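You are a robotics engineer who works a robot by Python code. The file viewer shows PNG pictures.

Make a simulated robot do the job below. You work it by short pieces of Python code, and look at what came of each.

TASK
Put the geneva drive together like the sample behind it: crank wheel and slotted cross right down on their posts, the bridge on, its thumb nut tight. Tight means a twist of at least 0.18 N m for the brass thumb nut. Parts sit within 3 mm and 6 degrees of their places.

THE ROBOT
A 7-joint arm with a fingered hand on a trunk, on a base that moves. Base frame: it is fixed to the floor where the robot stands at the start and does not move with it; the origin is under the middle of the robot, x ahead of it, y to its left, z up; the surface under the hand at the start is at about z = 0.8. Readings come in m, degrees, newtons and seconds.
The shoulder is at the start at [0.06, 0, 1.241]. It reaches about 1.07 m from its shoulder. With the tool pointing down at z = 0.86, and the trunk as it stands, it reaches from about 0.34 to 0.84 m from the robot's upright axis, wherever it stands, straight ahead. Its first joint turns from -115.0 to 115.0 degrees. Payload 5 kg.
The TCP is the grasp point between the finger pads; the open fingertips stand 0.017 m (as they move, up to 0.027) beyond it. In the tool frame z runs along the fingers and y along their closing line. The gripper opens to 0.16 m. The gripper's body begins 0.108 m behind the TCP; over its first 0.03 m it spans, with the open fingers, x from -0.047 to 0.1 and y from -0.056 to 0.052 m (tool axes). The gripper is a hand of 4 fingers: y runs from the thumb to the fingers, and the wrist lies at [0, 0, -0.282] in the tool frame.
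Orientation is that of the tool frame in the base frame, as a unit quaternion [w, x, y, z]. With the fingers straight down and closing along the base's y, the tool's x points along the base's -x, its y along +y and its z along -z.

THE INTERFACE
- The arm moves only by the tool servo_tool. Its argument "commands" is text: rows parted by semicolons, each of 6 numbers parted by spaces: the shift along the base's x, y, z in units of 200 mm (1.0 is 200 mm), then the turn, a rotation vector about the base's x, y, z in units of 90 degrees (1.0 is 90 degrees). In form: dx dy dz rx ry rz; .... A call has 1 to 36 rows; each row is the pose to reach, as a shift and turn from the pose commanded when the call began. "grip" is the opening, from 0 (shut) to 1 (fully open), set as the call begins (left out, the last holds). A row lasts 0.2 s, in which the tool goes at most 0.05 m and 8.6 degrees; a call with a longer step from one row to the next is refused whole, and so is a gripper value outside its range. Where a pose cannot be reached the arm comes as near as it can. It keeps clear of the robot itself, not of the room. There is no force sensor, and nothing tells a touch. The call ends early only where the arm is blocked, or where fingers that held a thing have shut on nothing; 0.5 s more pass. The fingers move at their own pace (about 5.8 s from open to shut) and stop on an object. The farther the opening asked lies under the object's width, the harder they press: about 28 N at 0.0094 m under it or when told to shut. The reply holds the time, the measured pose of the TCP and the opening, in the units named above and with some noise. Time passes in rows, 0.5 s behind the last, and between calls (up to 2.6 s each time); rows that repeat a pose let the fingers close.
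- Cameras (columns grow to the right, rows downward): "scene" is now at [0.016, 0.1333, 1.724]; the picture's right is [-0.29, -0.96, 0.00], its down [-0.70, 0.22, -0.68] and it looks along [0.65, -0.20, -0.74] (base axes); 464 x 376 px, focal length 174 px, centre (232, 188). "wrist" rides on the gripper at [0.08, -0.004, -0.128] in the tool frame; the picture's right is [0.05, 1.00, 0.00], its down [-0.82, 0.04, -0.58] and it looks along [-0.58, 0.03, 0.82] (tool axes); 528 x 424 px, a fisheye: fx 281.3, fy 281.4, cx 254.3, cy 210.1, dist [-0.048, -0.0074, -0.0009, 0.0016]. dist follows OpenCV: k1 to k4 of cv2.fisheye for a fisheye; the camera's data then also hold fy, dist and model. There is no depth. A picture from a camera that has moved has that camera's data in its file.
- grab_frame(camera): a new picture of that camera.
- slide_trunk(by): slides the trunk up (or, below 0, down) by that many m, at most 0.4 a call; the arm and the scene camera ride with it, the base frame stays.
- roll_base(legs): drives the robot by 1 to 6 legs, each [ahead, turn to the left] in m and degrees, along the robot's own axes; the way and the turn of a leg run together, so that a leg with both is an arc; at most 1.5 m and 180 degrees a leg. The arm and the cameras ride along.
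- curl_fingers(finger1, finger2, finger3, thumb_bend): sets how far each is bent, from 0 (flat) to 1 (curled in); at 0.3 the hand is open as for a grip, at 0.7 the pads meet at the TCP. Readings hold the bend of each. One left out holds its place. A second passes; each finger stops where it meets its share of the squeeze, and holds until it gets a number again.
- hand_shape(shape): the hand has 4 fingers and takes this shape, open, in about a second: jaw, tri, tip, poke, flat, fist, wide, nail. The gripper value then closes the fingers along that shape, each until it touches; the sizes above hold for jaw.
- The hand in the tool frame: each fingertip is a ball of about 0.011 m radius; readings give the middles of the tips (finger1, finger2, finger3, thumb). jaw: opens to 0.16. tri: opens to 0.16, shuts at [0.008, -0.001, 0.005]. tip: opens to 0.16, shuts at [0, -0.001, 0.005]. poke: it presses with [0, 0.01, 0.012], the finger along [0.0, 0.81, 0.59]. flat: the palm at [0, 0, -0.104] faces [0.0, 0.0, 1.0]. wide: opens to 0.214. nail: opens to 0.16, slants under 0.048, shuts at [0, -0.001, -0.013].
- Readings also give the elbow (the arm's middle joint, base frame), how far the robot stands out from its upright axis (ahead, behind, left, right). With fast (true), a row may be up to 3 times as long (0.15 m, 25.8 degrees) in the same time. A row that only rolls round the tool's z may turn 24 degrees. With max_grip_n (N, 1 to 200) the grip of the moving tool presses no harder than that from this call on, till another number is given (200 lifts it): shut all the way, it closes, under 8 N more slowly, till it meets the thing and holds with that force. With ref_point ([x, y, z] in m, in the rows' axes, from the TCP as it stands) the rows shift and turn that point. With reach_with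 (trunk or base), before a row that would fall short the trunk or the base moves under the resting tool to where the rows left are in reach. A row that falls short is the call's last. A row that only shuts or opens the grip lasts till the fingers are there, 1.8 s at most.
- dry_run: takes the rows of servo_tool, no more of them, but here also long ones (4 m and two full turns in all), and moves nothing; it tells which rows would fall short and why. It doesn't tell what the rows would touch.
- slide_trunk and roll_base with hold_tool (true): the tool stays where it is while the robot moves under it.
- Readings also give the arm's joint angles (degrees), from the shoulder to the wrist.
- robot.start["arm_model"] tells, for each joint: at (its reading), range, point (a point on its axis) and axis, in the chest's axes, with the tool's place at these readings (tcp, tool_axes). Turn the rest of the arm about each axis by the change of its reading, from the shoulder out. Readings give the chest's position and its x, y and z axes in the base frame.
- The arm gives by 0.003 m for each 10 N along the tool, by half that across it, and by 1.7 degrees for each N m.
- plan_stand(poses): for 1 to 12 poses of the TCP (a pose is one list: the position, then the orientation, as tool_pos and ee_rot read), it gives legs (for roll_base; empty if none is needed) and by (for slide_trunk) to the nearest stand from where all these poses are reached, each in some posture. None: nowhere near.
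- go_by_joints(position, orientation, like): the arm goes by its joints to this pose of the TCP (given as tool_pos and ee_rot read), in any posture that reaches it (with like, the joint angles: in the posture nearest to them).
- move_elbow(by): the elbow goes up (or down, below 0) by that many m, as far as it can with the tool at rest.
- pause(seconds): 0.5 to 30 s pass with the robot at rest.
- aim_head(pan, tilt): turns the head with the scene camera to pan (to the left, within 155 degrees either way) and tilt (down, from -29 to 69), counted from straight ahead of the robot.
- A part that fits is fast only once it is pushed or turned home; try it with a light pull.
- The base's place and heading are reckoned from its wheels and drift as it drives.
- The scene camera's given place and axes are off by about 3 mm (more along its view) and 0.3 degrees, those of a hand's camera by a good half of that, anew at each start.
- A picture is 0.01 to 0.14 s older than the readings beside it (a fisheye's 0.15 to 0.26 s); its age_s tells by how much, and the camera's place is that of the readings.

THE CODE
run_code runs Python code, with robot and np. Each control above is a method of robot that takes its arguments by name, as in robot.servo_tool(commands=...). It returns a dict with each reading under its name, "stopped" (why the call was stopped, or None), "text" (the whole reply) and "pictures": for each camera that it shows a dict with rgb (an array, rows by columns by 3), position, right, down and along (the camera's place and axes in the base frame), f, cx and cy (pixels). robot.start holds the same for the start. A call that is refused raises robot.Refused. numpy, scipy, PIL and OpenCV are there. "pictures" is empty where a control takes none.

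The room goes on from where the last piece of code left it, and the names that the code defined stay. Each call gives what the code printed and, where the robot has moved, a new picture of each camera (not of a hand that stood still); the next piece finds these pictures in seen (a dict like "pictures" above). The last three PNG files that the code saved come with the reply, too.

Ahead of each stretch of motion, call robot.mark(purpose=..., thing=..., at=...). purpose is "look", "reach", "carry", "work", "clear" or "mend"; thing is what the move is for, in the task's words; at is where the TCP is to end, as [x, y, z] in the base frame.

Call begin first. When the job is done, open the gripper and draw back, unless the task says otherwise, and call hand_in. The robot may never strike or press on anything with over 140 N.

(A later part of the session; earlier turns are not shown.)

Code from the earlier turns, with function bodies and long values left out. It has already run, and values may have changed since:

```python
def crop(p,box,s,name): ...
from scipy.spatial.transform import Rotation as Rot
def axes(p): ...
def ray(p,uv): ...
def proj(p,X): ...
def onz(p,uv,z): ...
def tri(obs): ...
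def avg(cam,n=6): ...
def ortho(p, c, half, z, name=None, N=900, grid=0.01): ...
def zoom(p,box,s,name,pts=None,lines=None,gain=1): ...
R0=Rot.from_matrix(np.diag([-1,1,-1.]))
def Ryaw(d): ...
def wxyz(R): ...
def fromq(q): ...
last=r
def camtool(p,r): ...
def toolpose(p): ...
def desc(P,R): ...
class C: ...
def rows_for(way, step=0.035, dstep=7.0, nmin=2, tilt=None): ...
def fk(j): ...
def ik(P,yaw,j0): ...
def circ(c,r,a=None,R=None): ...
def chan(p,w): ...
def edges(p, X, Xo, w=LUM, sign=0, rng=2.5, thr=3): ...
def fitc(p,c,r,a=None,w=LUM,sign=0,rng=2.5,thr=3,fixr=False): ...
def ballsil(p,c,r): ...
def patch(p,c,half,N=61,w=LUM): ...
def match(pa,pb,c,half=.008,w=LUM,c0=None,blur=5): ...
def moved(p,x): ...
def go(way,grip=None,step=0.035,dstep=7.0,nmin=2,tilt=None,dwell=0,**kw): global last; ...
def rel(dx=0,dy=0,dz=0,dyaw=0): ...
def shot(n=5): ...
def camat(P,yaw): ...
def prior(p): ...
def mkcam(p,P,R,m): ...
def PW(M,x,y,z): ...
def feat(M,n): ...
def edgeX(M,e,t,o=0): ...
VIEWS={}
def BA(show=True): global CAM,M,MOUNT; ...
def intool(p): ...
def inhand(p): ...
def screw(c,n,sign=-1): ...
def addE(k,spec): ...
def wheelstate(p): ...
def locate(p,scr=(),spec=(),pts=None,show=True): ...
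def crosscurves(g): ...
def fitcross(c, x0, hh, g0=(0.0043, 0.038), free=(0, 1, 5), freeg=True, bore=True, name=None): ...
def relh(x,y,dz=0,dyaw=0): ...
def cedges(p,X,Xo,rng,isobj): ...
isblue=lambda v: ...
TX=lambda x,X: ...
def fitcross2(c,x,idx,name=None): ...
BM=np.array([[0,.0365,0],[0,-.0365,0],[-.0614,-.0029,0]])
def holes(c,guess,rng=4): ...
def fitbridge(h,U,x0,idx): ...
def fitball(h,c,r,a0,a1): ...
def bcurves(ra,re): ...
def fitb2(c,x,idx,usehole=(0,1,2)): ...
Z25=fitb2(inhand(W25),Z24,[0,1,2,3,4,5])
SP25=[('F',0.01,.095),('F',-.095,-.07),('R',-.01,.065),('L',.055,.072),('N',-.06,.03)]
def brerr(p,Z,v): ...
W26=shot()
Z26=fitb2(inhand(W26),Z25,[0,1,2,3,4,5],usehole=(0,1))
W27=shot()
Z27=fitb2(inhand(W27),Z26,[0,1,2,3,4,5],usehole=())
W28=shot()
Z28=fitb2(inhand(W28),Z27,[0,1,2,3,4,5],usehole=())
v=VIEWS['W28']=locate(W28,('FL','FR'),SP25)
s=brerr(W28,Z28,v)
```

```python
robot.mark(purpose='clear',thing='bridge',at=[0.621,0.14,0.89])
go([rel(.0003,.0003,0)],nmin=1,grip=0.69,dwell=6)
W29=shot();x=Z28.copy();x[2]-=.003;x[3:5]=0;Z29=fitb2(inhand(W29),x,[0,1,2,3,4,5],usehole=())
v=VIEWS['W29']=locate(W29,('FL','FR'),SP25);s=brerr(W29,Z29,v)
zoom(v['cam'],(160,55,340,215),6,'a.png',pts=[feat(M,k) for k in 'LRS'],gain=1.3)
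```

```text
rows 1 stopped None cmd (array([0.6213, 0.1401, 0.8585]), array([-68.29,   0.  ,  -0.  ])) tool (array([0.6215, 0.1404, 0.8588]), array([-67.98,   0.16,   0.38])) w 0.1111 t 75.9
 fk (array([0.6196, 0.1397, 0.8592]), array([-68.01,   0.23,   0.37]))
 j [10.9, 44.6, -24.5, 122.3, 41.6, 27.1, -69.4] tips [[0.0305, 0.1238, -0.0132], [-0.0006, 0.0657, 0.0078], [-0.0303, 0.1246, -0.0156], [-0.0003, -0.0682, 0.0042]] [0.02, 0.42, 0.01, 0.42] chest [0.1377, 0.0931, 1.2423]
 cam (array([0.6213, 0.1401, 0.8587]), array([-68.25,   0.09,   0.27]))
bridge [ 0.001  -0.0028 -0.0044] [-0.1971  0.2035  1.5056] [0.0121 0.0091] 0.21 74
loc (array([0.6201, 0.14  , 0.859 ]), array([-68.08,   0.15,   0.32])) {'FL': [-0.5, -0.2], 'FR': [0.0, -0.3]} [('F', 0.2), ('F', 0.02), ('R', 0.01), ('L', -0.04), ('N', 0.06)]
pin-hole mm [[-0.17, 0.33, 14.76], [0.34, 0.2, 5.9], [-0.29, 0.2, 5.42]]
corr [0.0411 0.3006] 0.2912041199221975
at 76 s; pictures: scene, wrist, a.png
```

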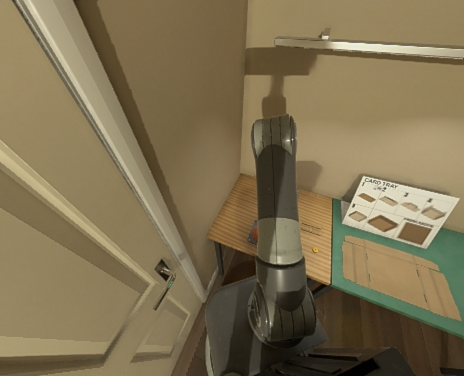

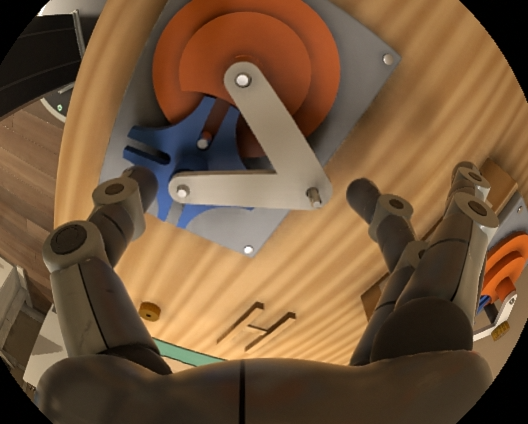

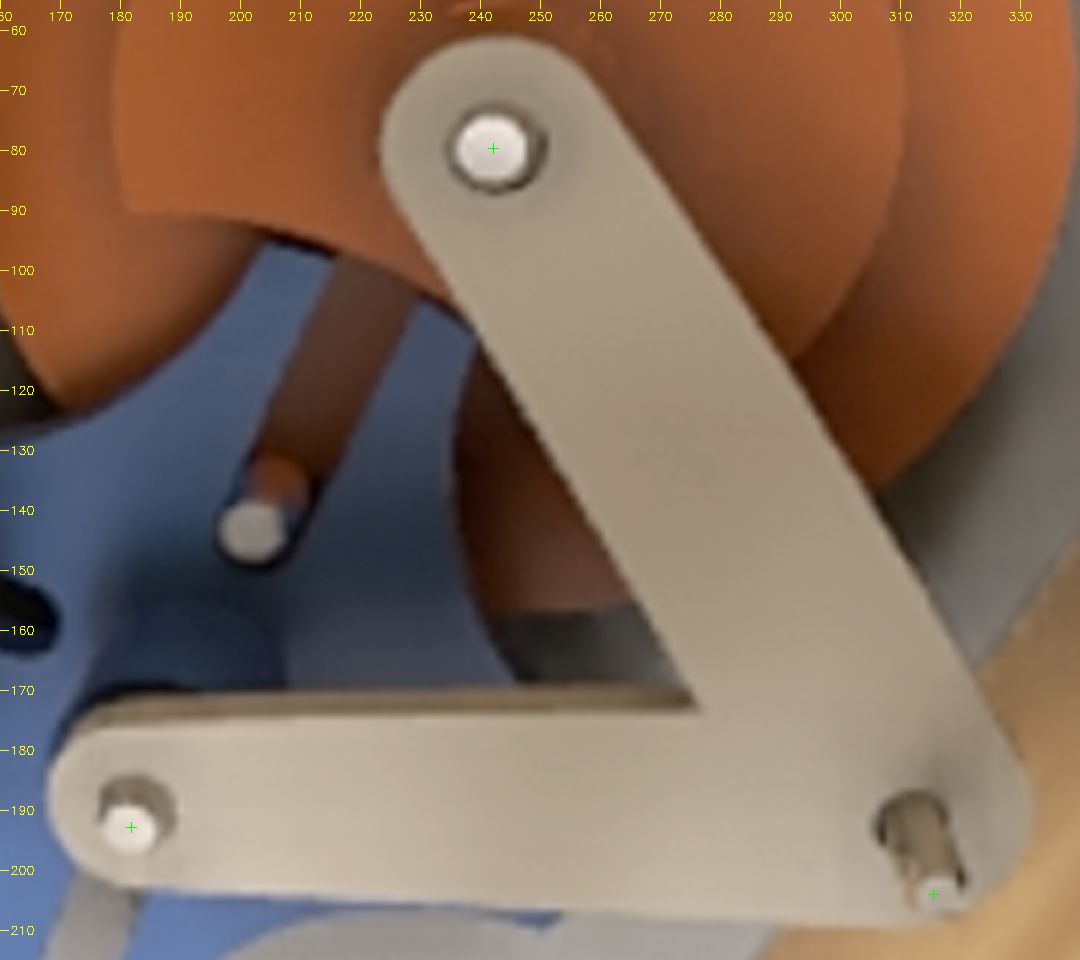

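```python
go([rel(0,0,.034)],nmin=3)
robot.mark(purpose='reach',thing='thumb nut',at=[0.589,-0.096,0.819])
go([[.605,.03,.90,-35],[.590,-.085,.87,-3],[.5892,-.0962,.838,0]],grip=0.25,step=.025,dwell=2)
W30=shot();h=inhand(W30);zt=.8123-prior(W30)[0][2]
f=fitc(h,[0,0,zt],.0032,sign=1,rng=5);print(f,fitc(h,f[0],.0132,a=np.arange(-80,81,4),w=(0,0,1),sign=1,rng=3))
zoom(h,(190,120,320,230),8,'a.png',lines=[circ(f[0],.013),circ(f[0]-[0,0,.012],.013)])
```

```text
rows 3 stopped None cmd (array([0.6213, 0.1401, 0.8925]), array([-68.29,   0.  ,  -0.  ])) tool (array([0.6226, 0.1401, 0.8923]), array([-68.08,   0.16,   0.38])) w 0.1111 t 77.0
 fk (array([0.6211, 0.1402, 0.8935]), array([-68.14,   0.11,   0.39]))
 j [7.5, 40.5, -28.6, 123.3, 36.5, 31.2, -66.6] tips [[0.0304, 0.123, -0.0157], [-0.0006, 0.0657, 0.0078], [-0.0303, 0.1246, -0.0156], [-0.0003, -0.0682, 0.0042]] [0.02, 0.42, 0.01, 0.42] chest [0.1378, 0.0931, 1.2422]
rows 14 stopped None cmd (array([ 0.5892, -0.0962,  0.838 ]), array([ 0.,  0., -0.])) tool (array([ 0.59  , -0.0958,  0.8387]), array([ 0.11, -0.  , -0.11])) w 0.0406 t 80.3
 fk (array([ 0.5881, -0.096 ,  0.839 ]), array([ 0.11,  0.09, -0.04]))
 j [55.7, 46.1, -8.7, 117.0, 14.6, 21.2, -141.8] tips [[0.0299, 0.1246, -0.015], [0.0003, 0.0304, 0.0063], [-0.0303, 0.1246, -0.0156], [-0.0002, -0.0325, 0.0038]] [0.01, 0.6, 0.01, 0.6] chest [0.1377, 0.093, 1.242]
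 cam (array([ 0.59  , -0.0962,  0.8391]), array([ 0.1 , -0.02, -0.1 ]))
(array([ 0.0003,  0.0018, -0.0266]), np.float64(0.0032458969955584524), 0.26, 72) (array([ 0.0006,  0.0018, -0.0266]), np.float64(0.013043337035771688), 0.26, 41)
at 80 s; pictures: scene, wrist, a.png
```

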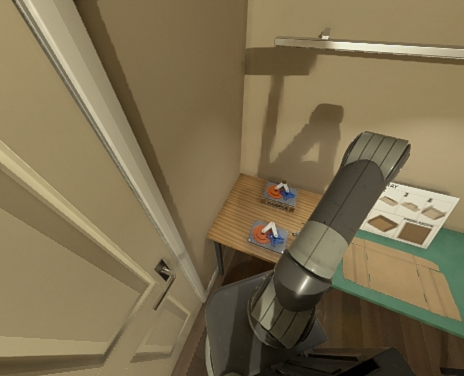

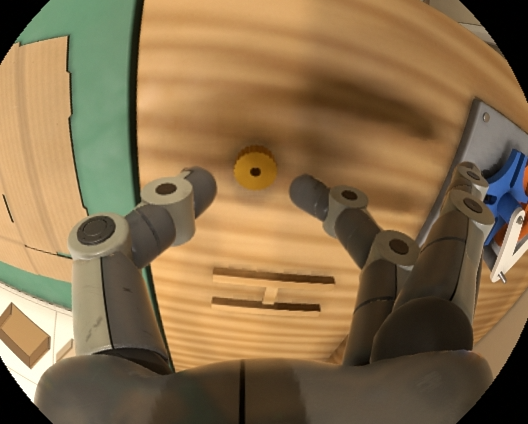

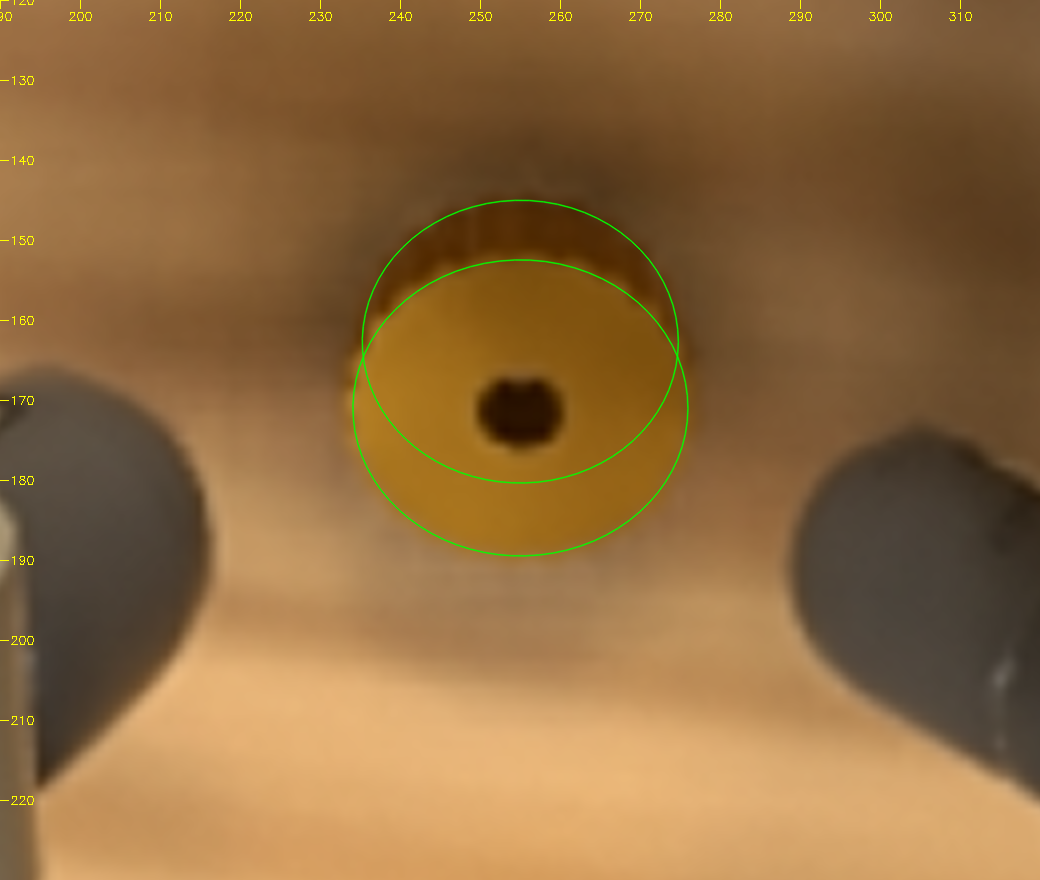

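```python
go([rel(-.0001,.0015,-.008),rel(-.0001,.0015,-.0202)],step=.007,dwell=1)
W31=shot(3);h=inhand(W31);zt=.8123-prior(W31)[0][2]
f=fitc(h,[0,0,zt],.0032,sign=1,rng=5);print(f)
if np.hypot(f[0][0]-.0005,f[0][1]-.0004)<.0015:
    go([rel()],nmin=1,grip=0.0,max_grip_n=14,dwell=6)
    W32=shot(5);h=inhand(W32);f=fitc(h,[0,0,zt],.0032,sign=1,rng=5);print(f)
zoom(h,(190,130,320,240),8,'a.png',lines=[circ(f[0],.013),circ(f[0]-[0,0,.012],.013)],gain=1.3)
```

```text
rows 4 stopped None cmd (array([ 0.5891, -0.0947,  0.8178]), array([ 0.,  0., -0.])) tool (array([ 0.5904, -0.0939,  0.8188]), array([ 0.11,  0.  , -0.  ])) w 0.0408 t 81.4
 fk (array([ 0.5892, -0.0942,  0.8197]), array([ 0.27, -0.04, -0.01]))
 j [56.6, 48.7, -7.4, 116.1, 15.3, 18.9, -141.4] tips [[0.0299, 0.1246, -0.015], [0.0003, 0.0304, 0.0063], [-0.0303, 0.1246, -0.0156], [-0.0002, -0.0325, 0.0038]] [0.01, 0.6, 0.01, 0.6] chest [0.1375, 0.0931, 1.2421]
 cam (array([ 0.5903, -0.0936,  0.8186]), array([0.07, 0.02, 0.02]))
(array([-0.0012, -0.0002, -0.0064]), np.float64(0.003215837028285267), 0.16, 72)
at 81 s; pictures: scene, wrist, a.png
```

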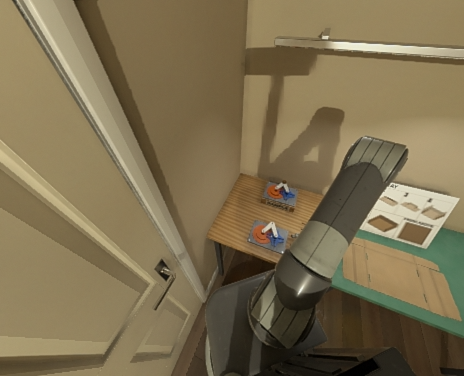

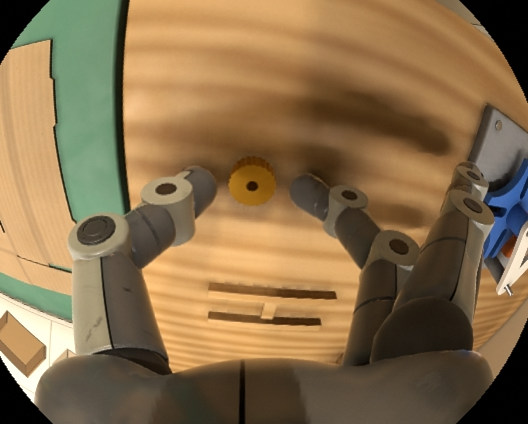

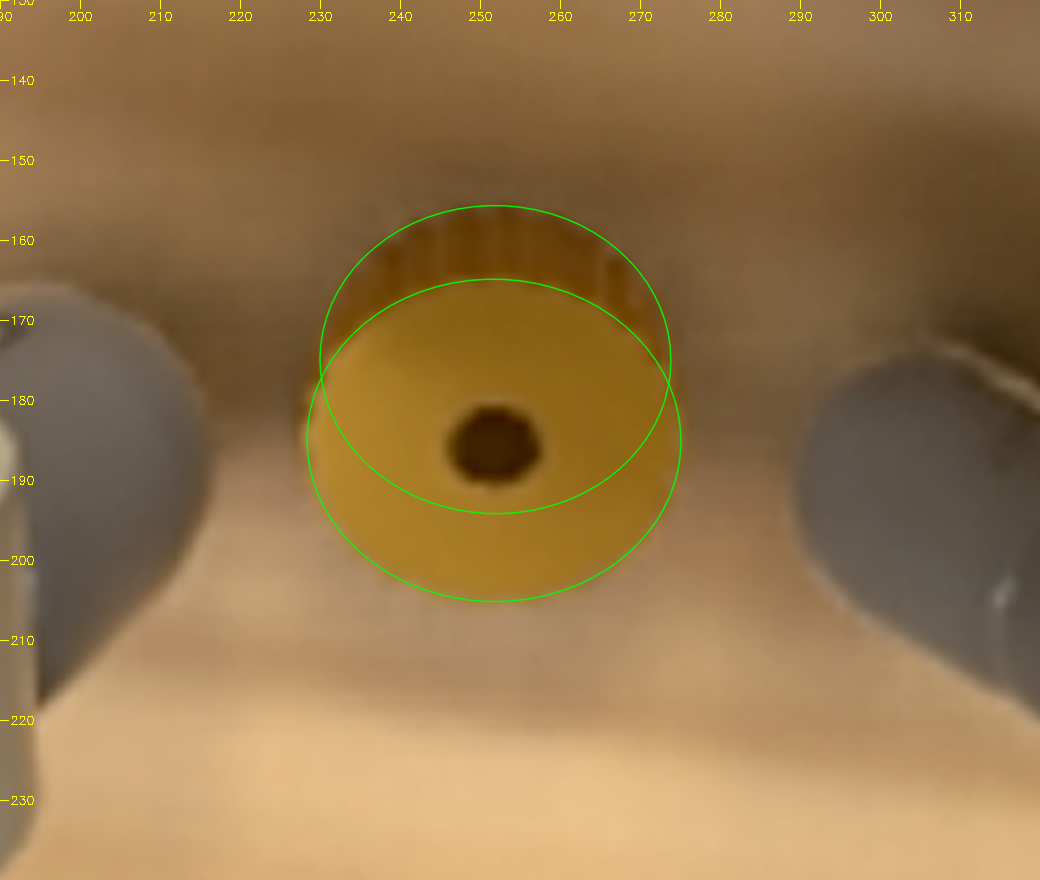

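```python
go([rel(-.0012,-.0002,.0004)],nmin=1,grip=0.0,max_grip_n=14,dwell=6)
def nutfit(p,zt,name=None):
    h=inhand(p);f=fitc(h,[0.0003,0,zt],.0032,sign=1,rng=4);print('hole',f)
    if name: zoom(h,(190,130,320,240),8,name,lines=[circ(f[0],.013),circ(f[0]-[0,0,.012],.013,np.arange(90,271,5))],gain=1.3)
    return f[0]
W32=shot(5);N32=nutfit(W32,-.0064,'a.png')
```

```text
rows 1 stopped None cmd (array([ 0.5879, -0.0949,  0.8182]), array([ 0.,  0., -0.])) tool (array([ 0.5878, -0.0943,  0.8182]), array([ 0.11, -0.  , -0.11])) w 0.0233 t 83.3
 fk (array([ 0.5869, -0.0956,  0.8193]), array([ 0.08,  0.06, -0.13]))
 j [56.7, 48.7, -7.5, 116.3, 15.3, 18.7, -141.3] tips [[0.0304, 0.1093, -0.0032], [-0.0003, 0.0188, 0.0051], [-0.03, 0.1094, -0.0027], [0.0, -0.0236, 0.0034]] [0.15, 0.66, 0.14, 0.64] chest [0.1376, 0.093, 1.242]
 cam (array([ 0.5881, -0.0946,  0.8192]), array([ 0.06,  0.01, -0.09]))
hole (array([ 0.001 , -0.0009, -0.0064]), np.float64(0.0032193435066197656), 0.17, 72)
at 83 s; pictures: scene, wrist, a.png
```

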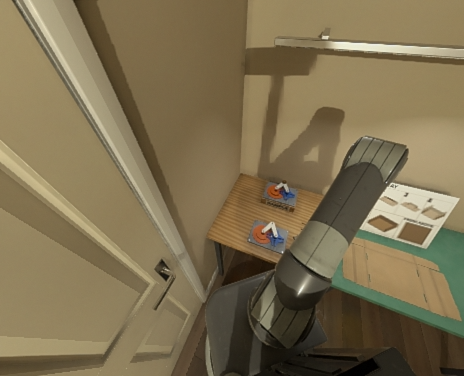

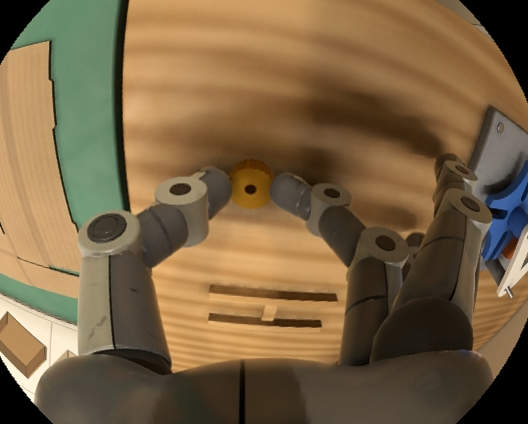

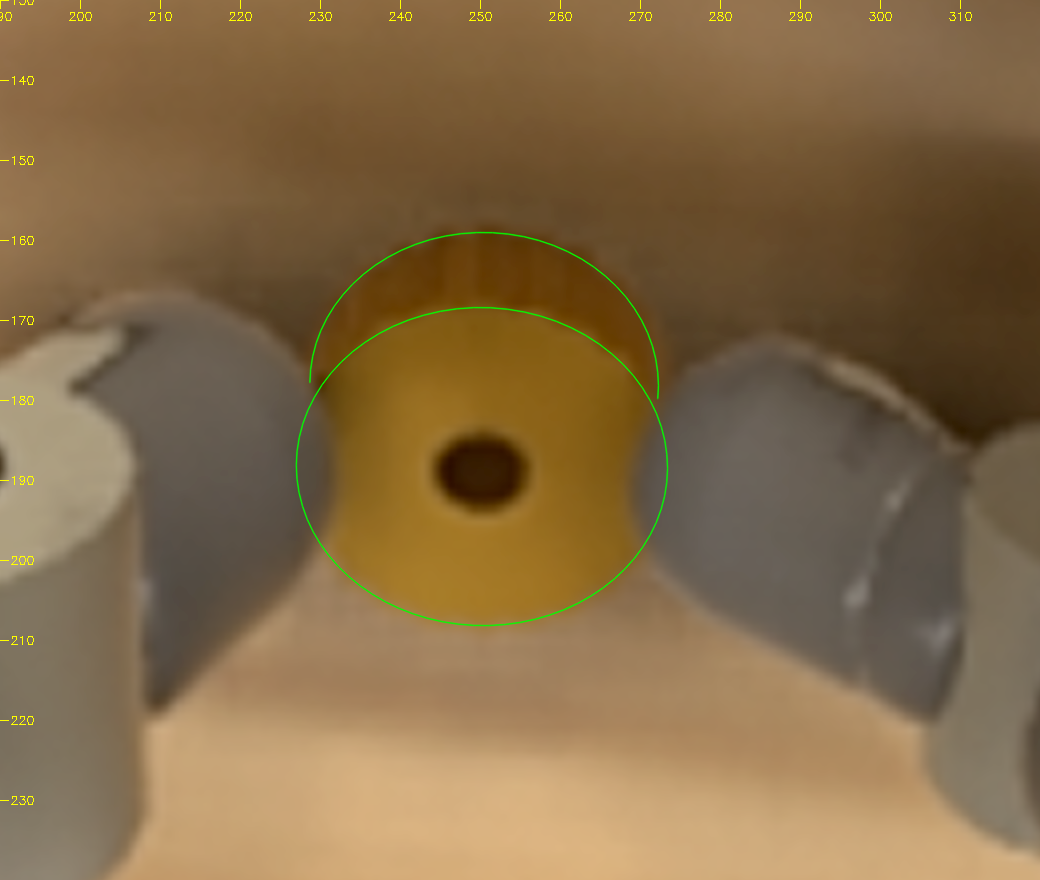

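```python
robot.mark(purpose='carry',thing='thumb nut',at=[0.651,0.153,0.885])
go([rel(0,0,.014)],nmin=3)
W33=shot(5);N33=nutfit(W33,-.0064,'a.png')
S_=feat(M,'S')
for yw in(50,60):
    txt,_,_,n=rows_for([[.595,-.07,.875,8],[.635,.09,.91,42],[S_[0],S_[1],.892,yw],[S_[0],S_[1],.875,yw]]);print(robot.dry_run(commands=txt)['text'])
    print(ik([S_[0],S_[1],.885],yw,np.array(last['joint angles'])))
```

```text
rows 3 stopped stopped in row 3: the held thing left the tool; the commanded pose is now the measured one cmd (array([ 0.5879, -0.0949,  0.8322]), array([ 0.,  0., -0.])) tool (array([ 0.5884, -0.0949,  0.8321]), array([ 0.11, -0.  , -0.11])) w 0.0121 t 84.3
 fk (array([ 0.5867, -0.0963,  0.8329]), array([ 0.13,  0.  , -0.1 ]))
 j [56.4, 46.8, -8.0, 117.0, 14.4, 20.1, -141.3] tips [[0.0301, 0.1011, 0.0017], [-0.0003, 0.0071, 0.0021], [-0.0302, 0.1048, 0.0005], [0.0001, -0.0146, 0.002]] [0.22, 0.72, 0.17, 0.67] chest [0.1377, 0.093, 1.242]
 cam (array([ 0.5879, -0.095 ,  0.8325]), array([-0.01,  0.05,  0.  ]))
hole (array([-0.0001, -0.0002, -0.0064]), np.float64(0.0017006803296611415), 0.35, 31)
every row is in reach
fingertips at the last pose, as now bent (base frame): [[0.538, 0.209, 0.888], [0.643, 0.159, 0.868], [0.576, 0.255, 0.888], [0.663, 0.143, 0.871]]
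[  27.2   39.8   -4.5  117.7    0.8   26.3 -149.9]
every row is in reach
fingertips at the last pose, as now bent (base frame): [[0.53, 0.188, 0.888], [0.642, 0.158, 0.868], [0.559, 0.24, 0.888], [0.665, 0.145, 0.871]]
[  27.2   39.8   -4.5  117.7    0.8   26.3 -159.9]
at 85 s; pictures: scene, wrist, a.png
```

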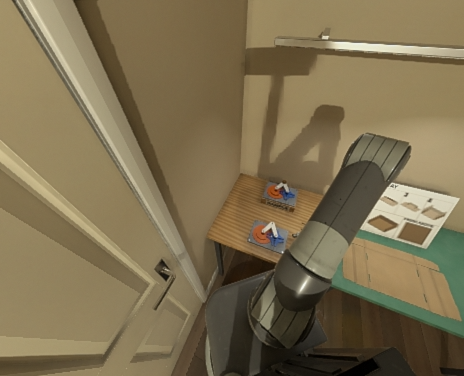

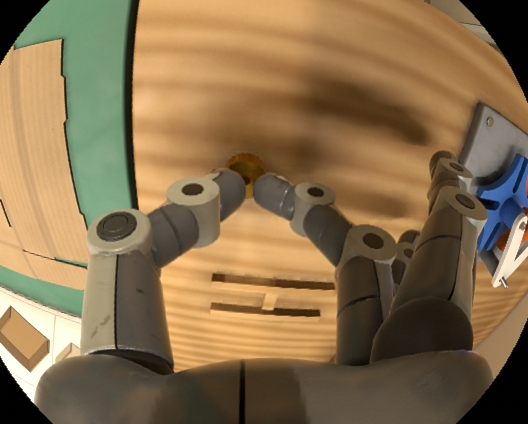

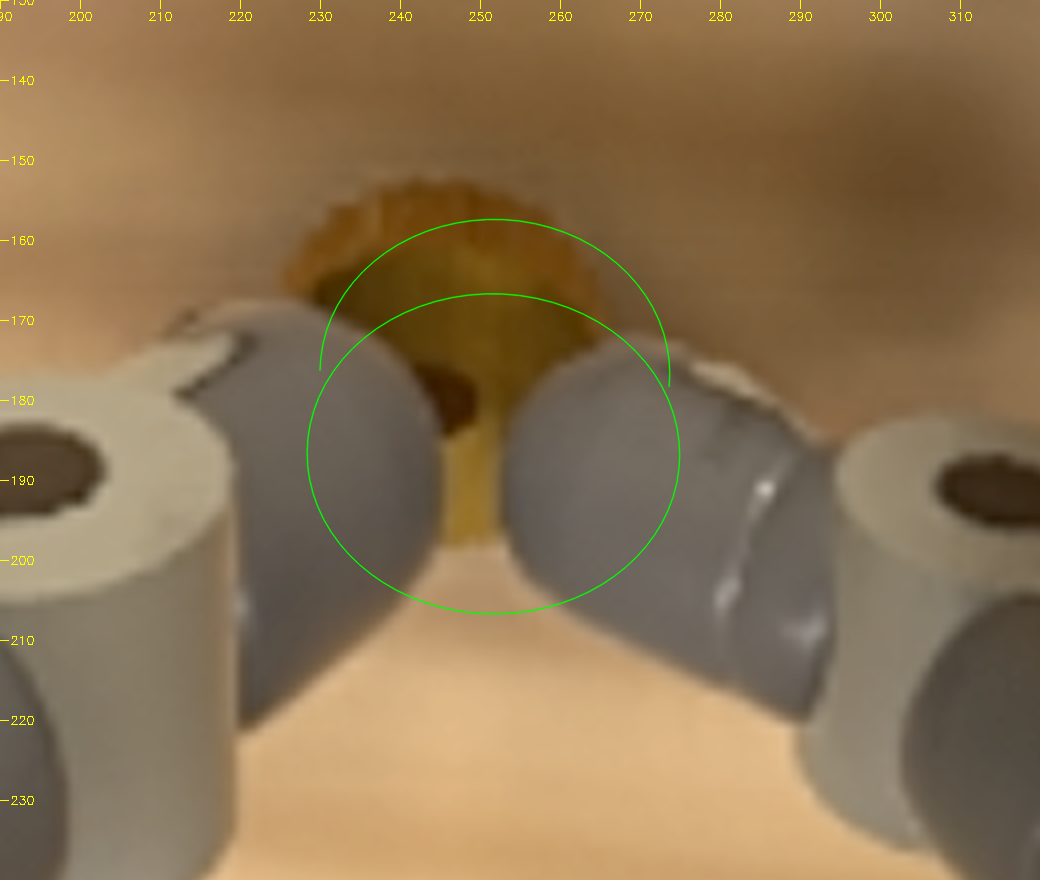

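```python
C.p=np.array([.5879,-.0949,.8322])
robot.mark(purpose='mend',thing='thumb nut',at=[0.590,-0.098,0.802])
r=robot.hand_shape(shape='nail');print(r['fingertips'],r['grip_width'])
W34=avg('wrist',3);h=inhand(W34);f=fitc(h,onz(h,(244.5,180),-.0205),.0032,sign=1,rng=4);print(f)
go([rel(f[0][0]-.0003,f[0][1]-.0003,-.003)],nmin=2,grip=0.23,max_grip_n=30,dwell=16)
W35=shot();zoom(W35,(150,130,360,250),5,'a.png',gain=1.2)
```

```text
[[0.0301, 0.1234, -0.0134], [-0.0003, 0.0869, 0.0083], [-0.03, 0.1238, -0.014], [-0.0003, -0.0863, 0.0069]] 0.1595
(array([ 0.0036, -0.0063, -0.0205]), np.float64(0.003209612662879828), 0.14, 72)
rows 2 stopped None cmd (array([ 0.5912, -0.1015,  0.8292]), array([ 0.,  0., -0.])) tool (array([ 0.5905, -0.1003,  0.8282]), array([ 0.11, -0.  , -0.11])) w 0.0373 t 89.3
 fk (array([ 0.5904, -0.1013,  0.8296]), array([ 0.16, -0.01, -0.01]))
 j [56.9, 47.6, -7.9, 115.8, 14.1, 20.6, -141.6] tips [[0.0297, 0.1225, -0.0119], [0.0007, 0.029, -0.0122], [-0.0295, 0.1215, -0.0124], [0.0005, -0.0323, -0.0143]] [0.03, 0.65, 0.03, 0.5] chest [0.1377, 0.093, 1.242]
 cam (array([ 0.5914, -0.1009,  0.8292]), array([-0.  ,  0.02, -0.1 ]))
at 89 s; pictures: scene, wrist, a.png
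```

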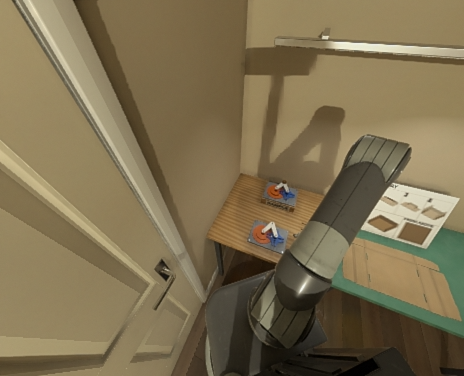

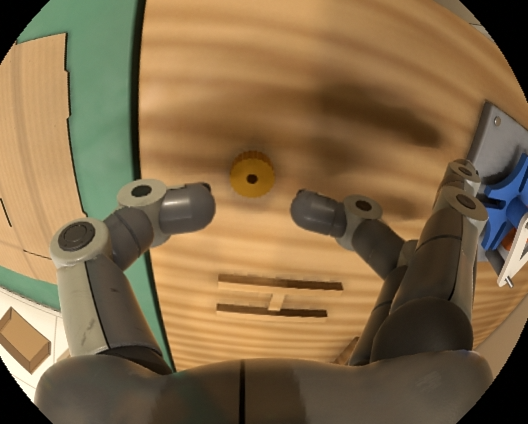

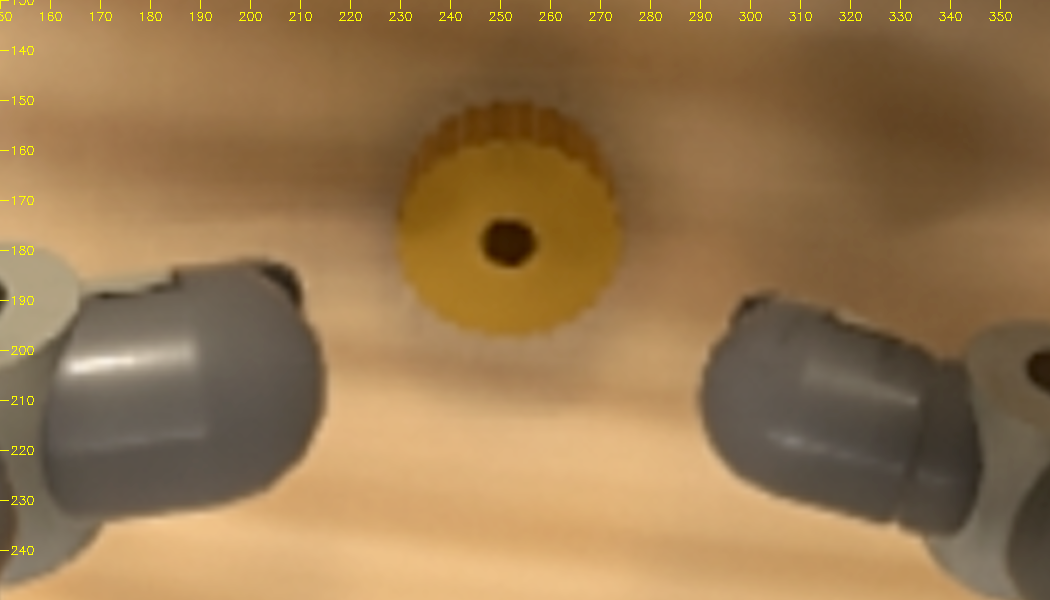

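```python
zt=.8123-prior(W35)[0][2];N35=nutfit(W35,zt);h=inhand(W35)
print(fitball(h,[0,.029,.0122],.0102,100,200),fitball(h,[0,-.0323,.0143],.0124,-20,90))
go([rel(N35[0]-.0008,N35[1]-.0005,-.010),rel(N35[0]-.0008,N35[1]-.0005,-.0285)],step=.007,dwell=1)
W36=shot();zt=.8123-prior(W36)[0][2];N36=nutfit(W36,zt);h=inhand(W36)
print(fitball(h,[0,.029,.0122],.0102,100,200),fitball(h,[0,-.0323,.0143],.0124,-20,90))
zoom(h,(150,150,360,260),5,'a.png',gain=1.2,lines=[circ(N36,.013),circ(N36-[0,0,.012],.013,np.arange(90,271,5))])
```

```text
hole (array([-0.0002, -0.0003, -0.0164]), np.float64(0.00320360056674871), 0.11, 72)
(array([0.0002, 0.0298, 0.0103]), np.float64(0.1672850881907476)) (array([ 0.0001, -0.0306,  0.0124]), np.float64(0.2606548821924463))
rows 5 stopped None cmd (array([ 0.5902, -0.1022,  0.8007]), array([ 0.,  0., -0.])) tool (array([ 0.5913, -0.1016,  0.7998]), array([ 0.11, -0.  , -0.11])) w 0.0373 t 90.8
 fk (array([ 0.5895, -0.1031,  0.8013]), array([ 0.1 ,  0.03, -0.06]))
 j [58.3, 51.5, -6.5, 114.2, 14.8, 17.7, -141.1] tips [[0.0297, 0.1225, -0.0119], [0.0007, 0.029, -0.0122], [-0.0295, 0.1215, -0.0124], [0.0005, -0.0323, -0.0143]] [0.03, 0.65, 0.03, 0.5] chest [0.1377, 0.093, 1.242]
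 cam (array([ 0.5908, -0.1021,  0.8004]), array([-0.03, -0.02, -0.08]))
hole (array([0.0007, 0.0006, 0.0122]), np.float64(0.003205772529826642), 0.14, 72)
(array([-0.0023,  0.0313,  0.0124]), np.float64(0.18954145894594293)) (array([-0.0012, -0.0315,  0.0136]), np.float64(0.2740872096094758))
at 91 s; pictures: scene, wrist, a.png
```

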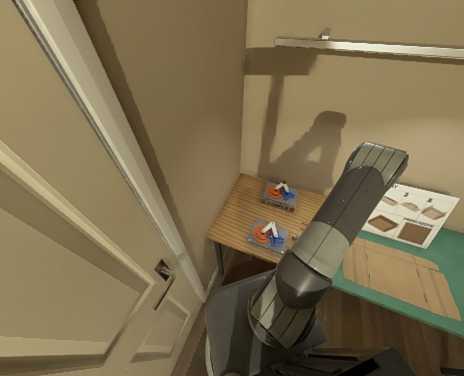

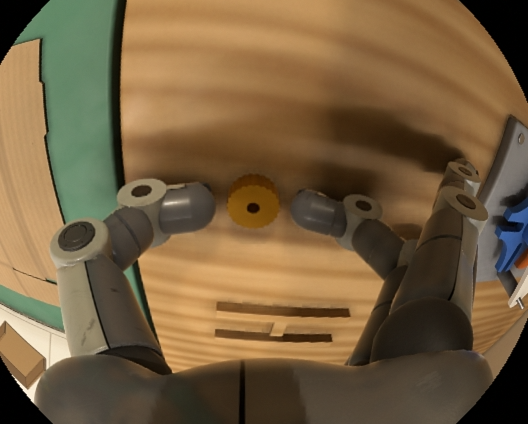

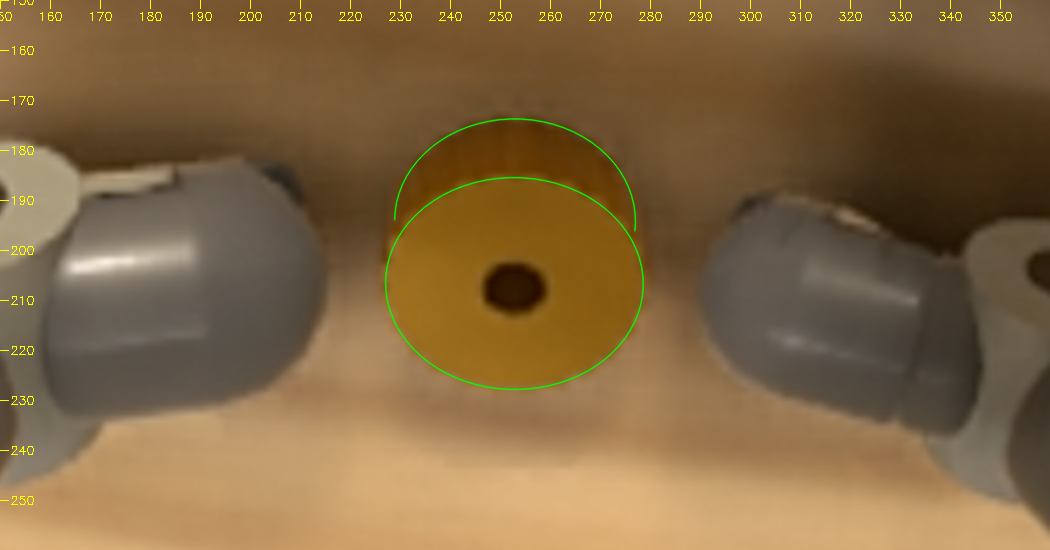

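```python
go([rel(.0002,0,-.002)],nmin=1)
go([rel()],nmin=1,grip=0.0,max_grip_n=5,dwell=8)
W37=shot();zt=.8123-prior(W37)[0][2];N37=nutfit(W37,zt);h=inhand(W37)
zoom(h,(150,150,360,260),5,'a.png',gain=1.2,lines=[circ(N37,.013),circ(N37-[0,0,.012],.013,np.arange(90,271,5))])
```

```text
rows 1 stopped None cmd (array([ 0.5904, -0.1022,  0.7987]), array([ 0.,  0., -0.])) tool (array([ 0.5901, -0.1032,  0.7986]), array([ 0.11,  0.  , -0.  ])) w 0.0375 t 91.3
 fk (array([ 0.5904, -0.1035,  0.8001]), array([ 0.13, -0.05, -0.07]))
 j [58.4, 51.7, -6.4, 114.0, 14.8, 17.6, -141.1] tips [[0.0297, 0.1225, -0.0119], [0.0007, 0.029, -0.0122], [-0.0295, 0.1215, -0.0124], [0.0005, -0.0323, -0.0143]] [0.03, 0.65, 0.03, 0.5] chest [0.1376, 0.093, 1.2421]
rows 1 stopped None cmd (array([ 0.5904, -0.1022,  0.7987]), array([ 0.,  0., -0.])) tool (array([ 0.5912, -0.1005,  0.7998]), array([0.11, 0.  , 1.15])) w 0.0221 t 94.0
 fk (array([ 0.5903, -0.1023,  0.8012]), array([ 0.06, -0.05,  1.08]))
 j [59.7, 51.6, -5.5, 113.7, 14.5, 18.7, -142.0] tips [[0.0304, 0.1145, -0.0064], [-0.0001, 0.0193, -0.012], [-0.0301, 0.1156, -0.0062], [0.0005, -0.0264, -0.0141]] [0.1, 0.71, 0.1, 0.54] chest [0.1374, 0.0932, 1.242]
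 cam (array([ 0.591 , -0.1011,  0.8011]), array([-0.06, -0.09,  1.08]))
hole (array([ 0.0014, -0.0009,  0.0118]), np.float64(0.0032996636086447323), 0.16, 72)
at 94 s; pictures: scene, wrist, a.png
```

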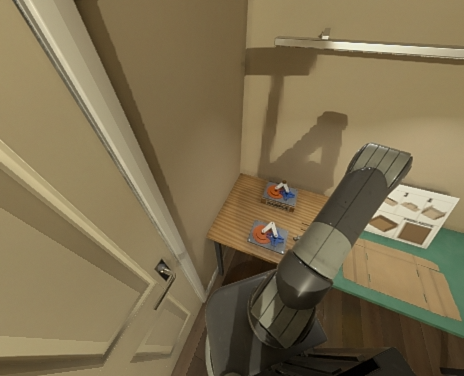

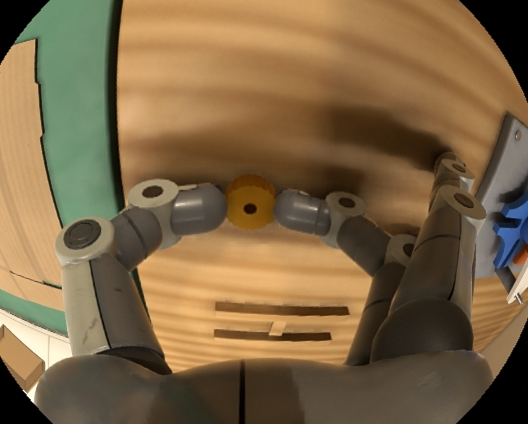

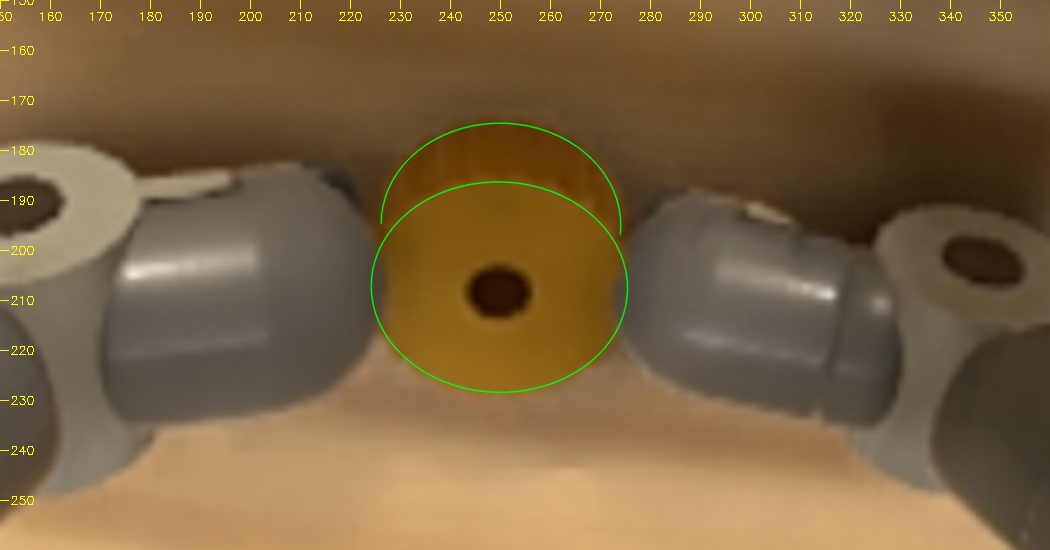

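```python
robot.mark(purpose='carry',thing='thumb nut',at=[0.651,0.153,0.866])
go([rel(0,0,.02)],nmin=4,dwell=1)
W38=shot();N38=nutfit(W38,.013);h=inhand(W38)
zoom(h,(150,150,360,260),5,'a.png',gain=1.2,lines=[circ(N38,.013),circ(N38-[0,0,.012],.013,np.arange(90,271,5))])
```

```text
rows 4 stopped None cmd (array([ 0.5904, -0.1022,  0.8187]), array([ 0.,  0., -0.])) tool (array([ 0.59  , -0.1029,  0.818 ]), array([ 0.  ,  0.  , -0.11])) w 0.0218 t 95.4
 fk (array([ 0.5886, -0.1035,  0.8191]), array([ 0.02,  0.04, -0.04]))
 j [57.9, 49.0, -7.1, 115.3, 13.7, 19.4, -140.9] tips [[0.0303, 0.1019, 0.0011], [-0.0001, 0.0193, -0.012], [-0.0294, 0.1016, 0.0013], [0.0005, -0.0264, -0.0141]] [0.21, 0.71, 0.21, 0.54] chest [0.1378, 0.093, 1.242]
 cam (array([ 0.5898, -0.1025,  0.8189]), array([-0.01,  0.01, -0.13]))
hole (array([ 0.0006, -0.001 ,  0.013 ]), np.float64(0.003327347902462112), 0.16, 72)
at 95 s; pictures: scene, wrist, a.png
```

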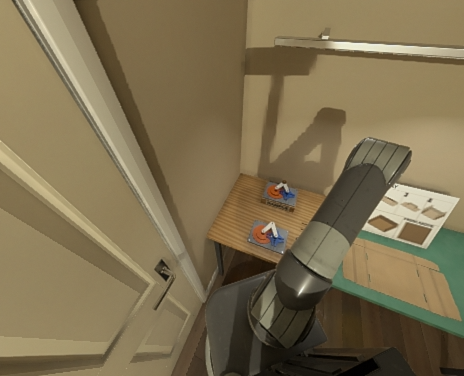

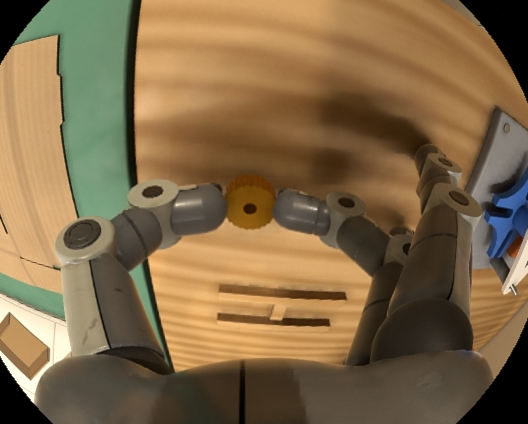

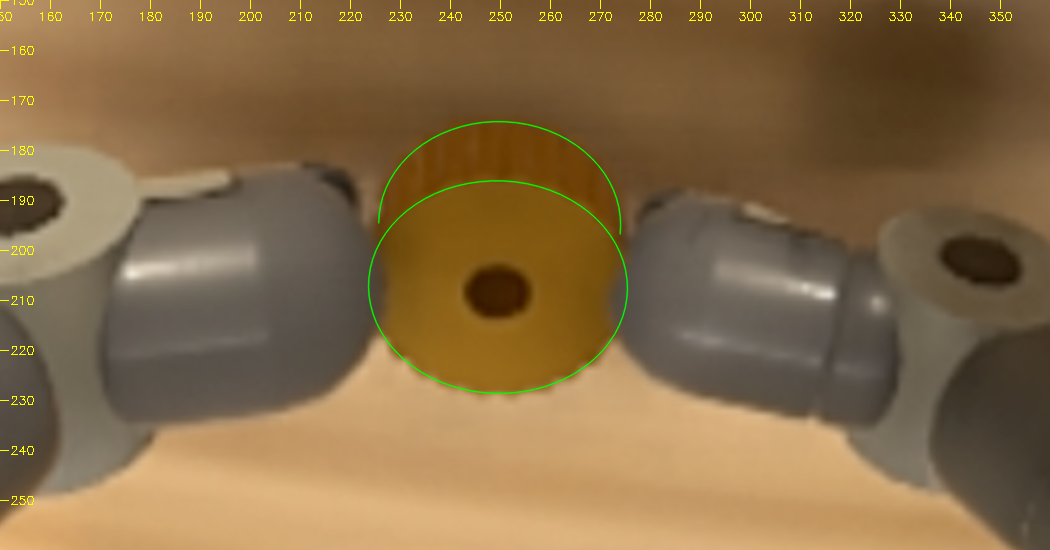

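```python
T=S_-Rot.from_euler('z',58,degrees=True).apply(N38)
go([[.593,-.09,.865,5],[.61,0,.897,27],[.645,.135,.89,54],[T[0]+.0004,T[1]+.0005,.871,58]],step=.028,dwell=2)
W39=shot();N39=nutfit(W39,.013);h=inhand(W39)
zoom(h,(150,150,360,260),5,'a.png',gain=1.2,lines=[circ(N39,.013),circ(N39-[0,0,.012],.013,np.arange(90,271,5))])
zoom(mkcam(W39,*prior(W39),MOUNT),(60,0,460,330),3,'b.png',pts=[feat(M,n) for n in('NL','NR','FL','FR','L','R','S')])
```

```text
rows 14 stopped None cmd (array([0.6504, 0.1535, 0.871 ]), array([58.,  0., -0.])) tool (array([0.6495, 0.1536, 0.8711]), array([58.15, -0.16, -0.04])) w 0.0218 t 99.1
 fk (array([0.6495, 0.1535, 0.8707]), array([58.3 , -0.17, -0.  ]))
 j [30.5, 41.5, -0.7, 117.7, -4.8, 23.9, -152.1] tips [[0.0297, 0.1003, 0.0016], [-0.0001, 0.0193, -0.012], [-0.0298, 0.101, 0.0018], [0.0005, -0.0264, -0.0141]] [0.21, 0.71, 0.21, 0.54] chest [0.1384, 0.0927, 1.2428]
 cam (array([0.649 , 0.1543, 0.8694]), array([58.18, -0.09, -0.02]))
hole (array([ 0.0006, -0.0011,  0.013 ]), np.float64(0.0033784532519093723), 0.17, 72)
at 99 s; pictures: scene, wrist, a.png, b.png
```

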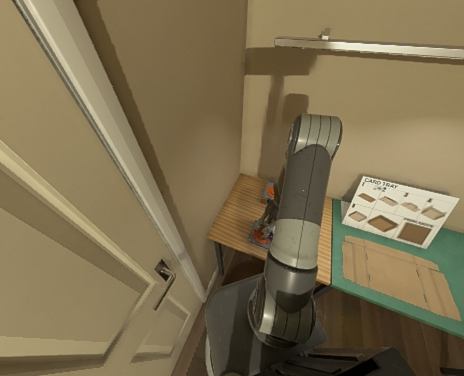

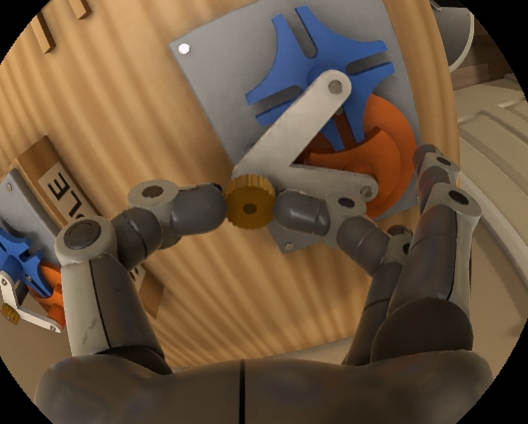

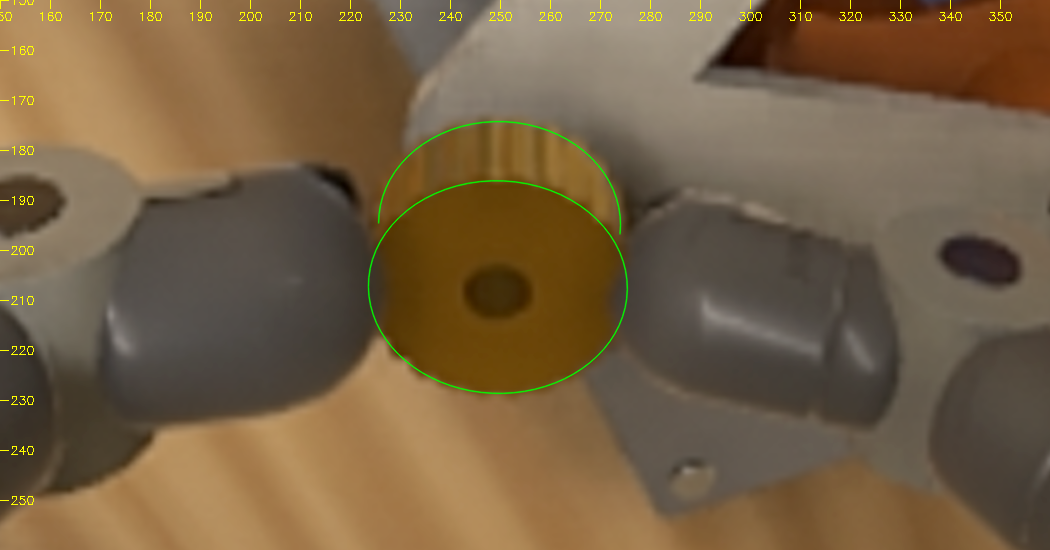

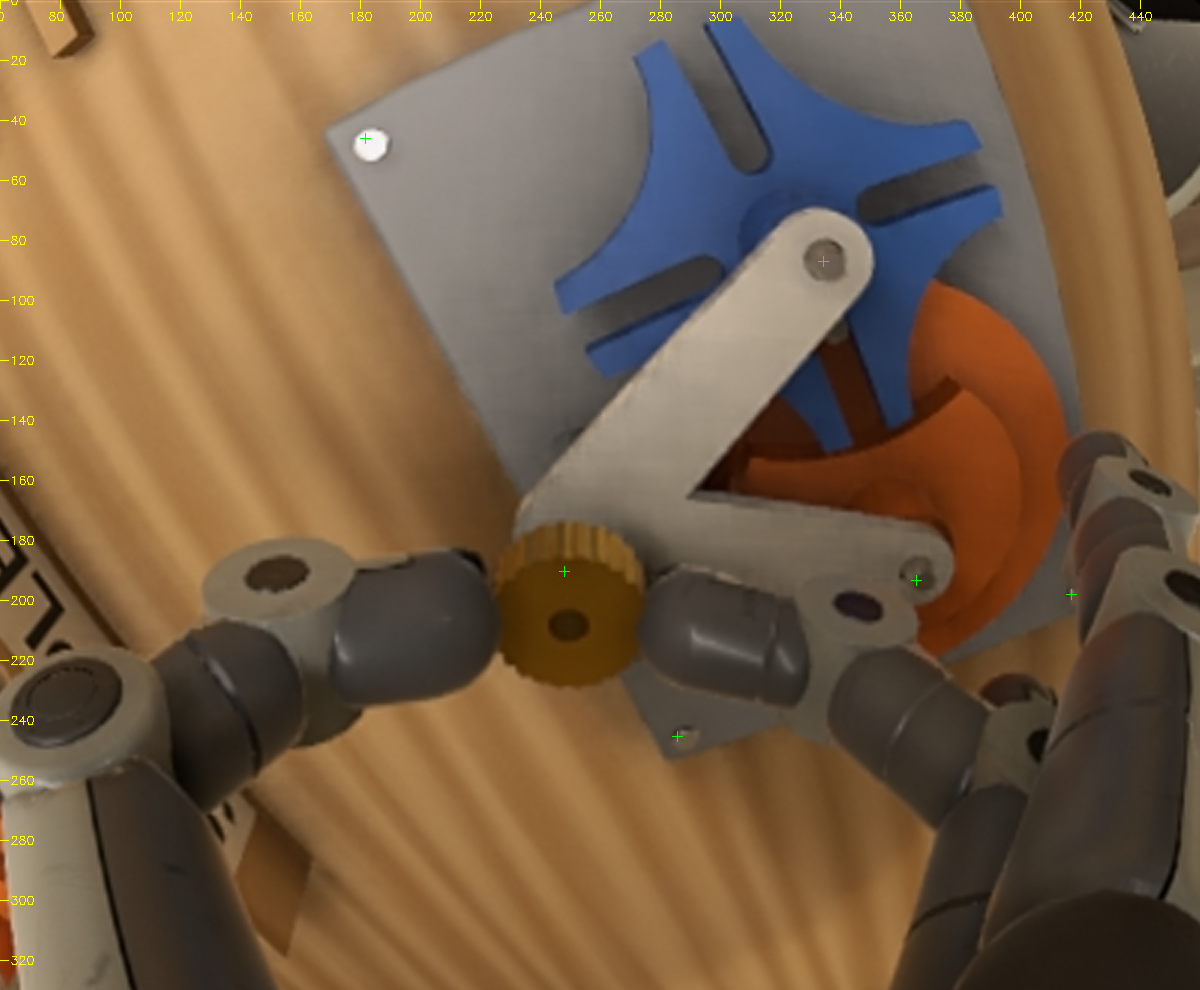

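```python
SP39=[('F',-.095,-.01),('F',.07,.098),('R',.02,.07),('L',.045,.07),('N',-.07,0.02)]
v=VIEWS['W39']=locate(W39,('FL','FR'),SP39,pts={'R':(335.3,87.2)});Rh=v['R']*R0.inv();print('stud in hand',Rh.inv().apply(feat(M,'S')-v['P']))
# bridge pose in world from W29
v29=VIEWS['W29'];Hb=v29['P']+(v29['R']*R0.inv()).apply(TX(Z29,BM));print(Hb)
L=[v29['P']+(v29['R']*R0.inv()).apply(TX(Z29,X)) for X,_ in bcurves(*Z29[6:8])]+[circ(Hb[0],.0121),circ(Hb[1],.0091),circ(feat(M,'R'),.003),circ(feat(M,'L'),.003)]
zoom(v['cam'],(215,60,390,235),6,'a.png',lines=L,gain=1.2)
```

```text
loc (array([0.6501, 0.1526, 0.8708]), array([57.56, -0.34, -0.5 ])) {'R': [0.4, 0.6], 'FL': [-0.1, -0.4], 'FR': [0.3, -0.0]} [('F', 0.0), ('F', 0.04), ('R', 0.26), ('L', 0.09), ('N', -0.2)]
stud in hand [ 0.001  -0.0007 -0.0041]
[[0.6514 0.1526 0.8544]
 [0.5844 0.1236 0.8547]
 [0.5908 0.1933 0.8551]]
at 99 s; pictures: a.png
```

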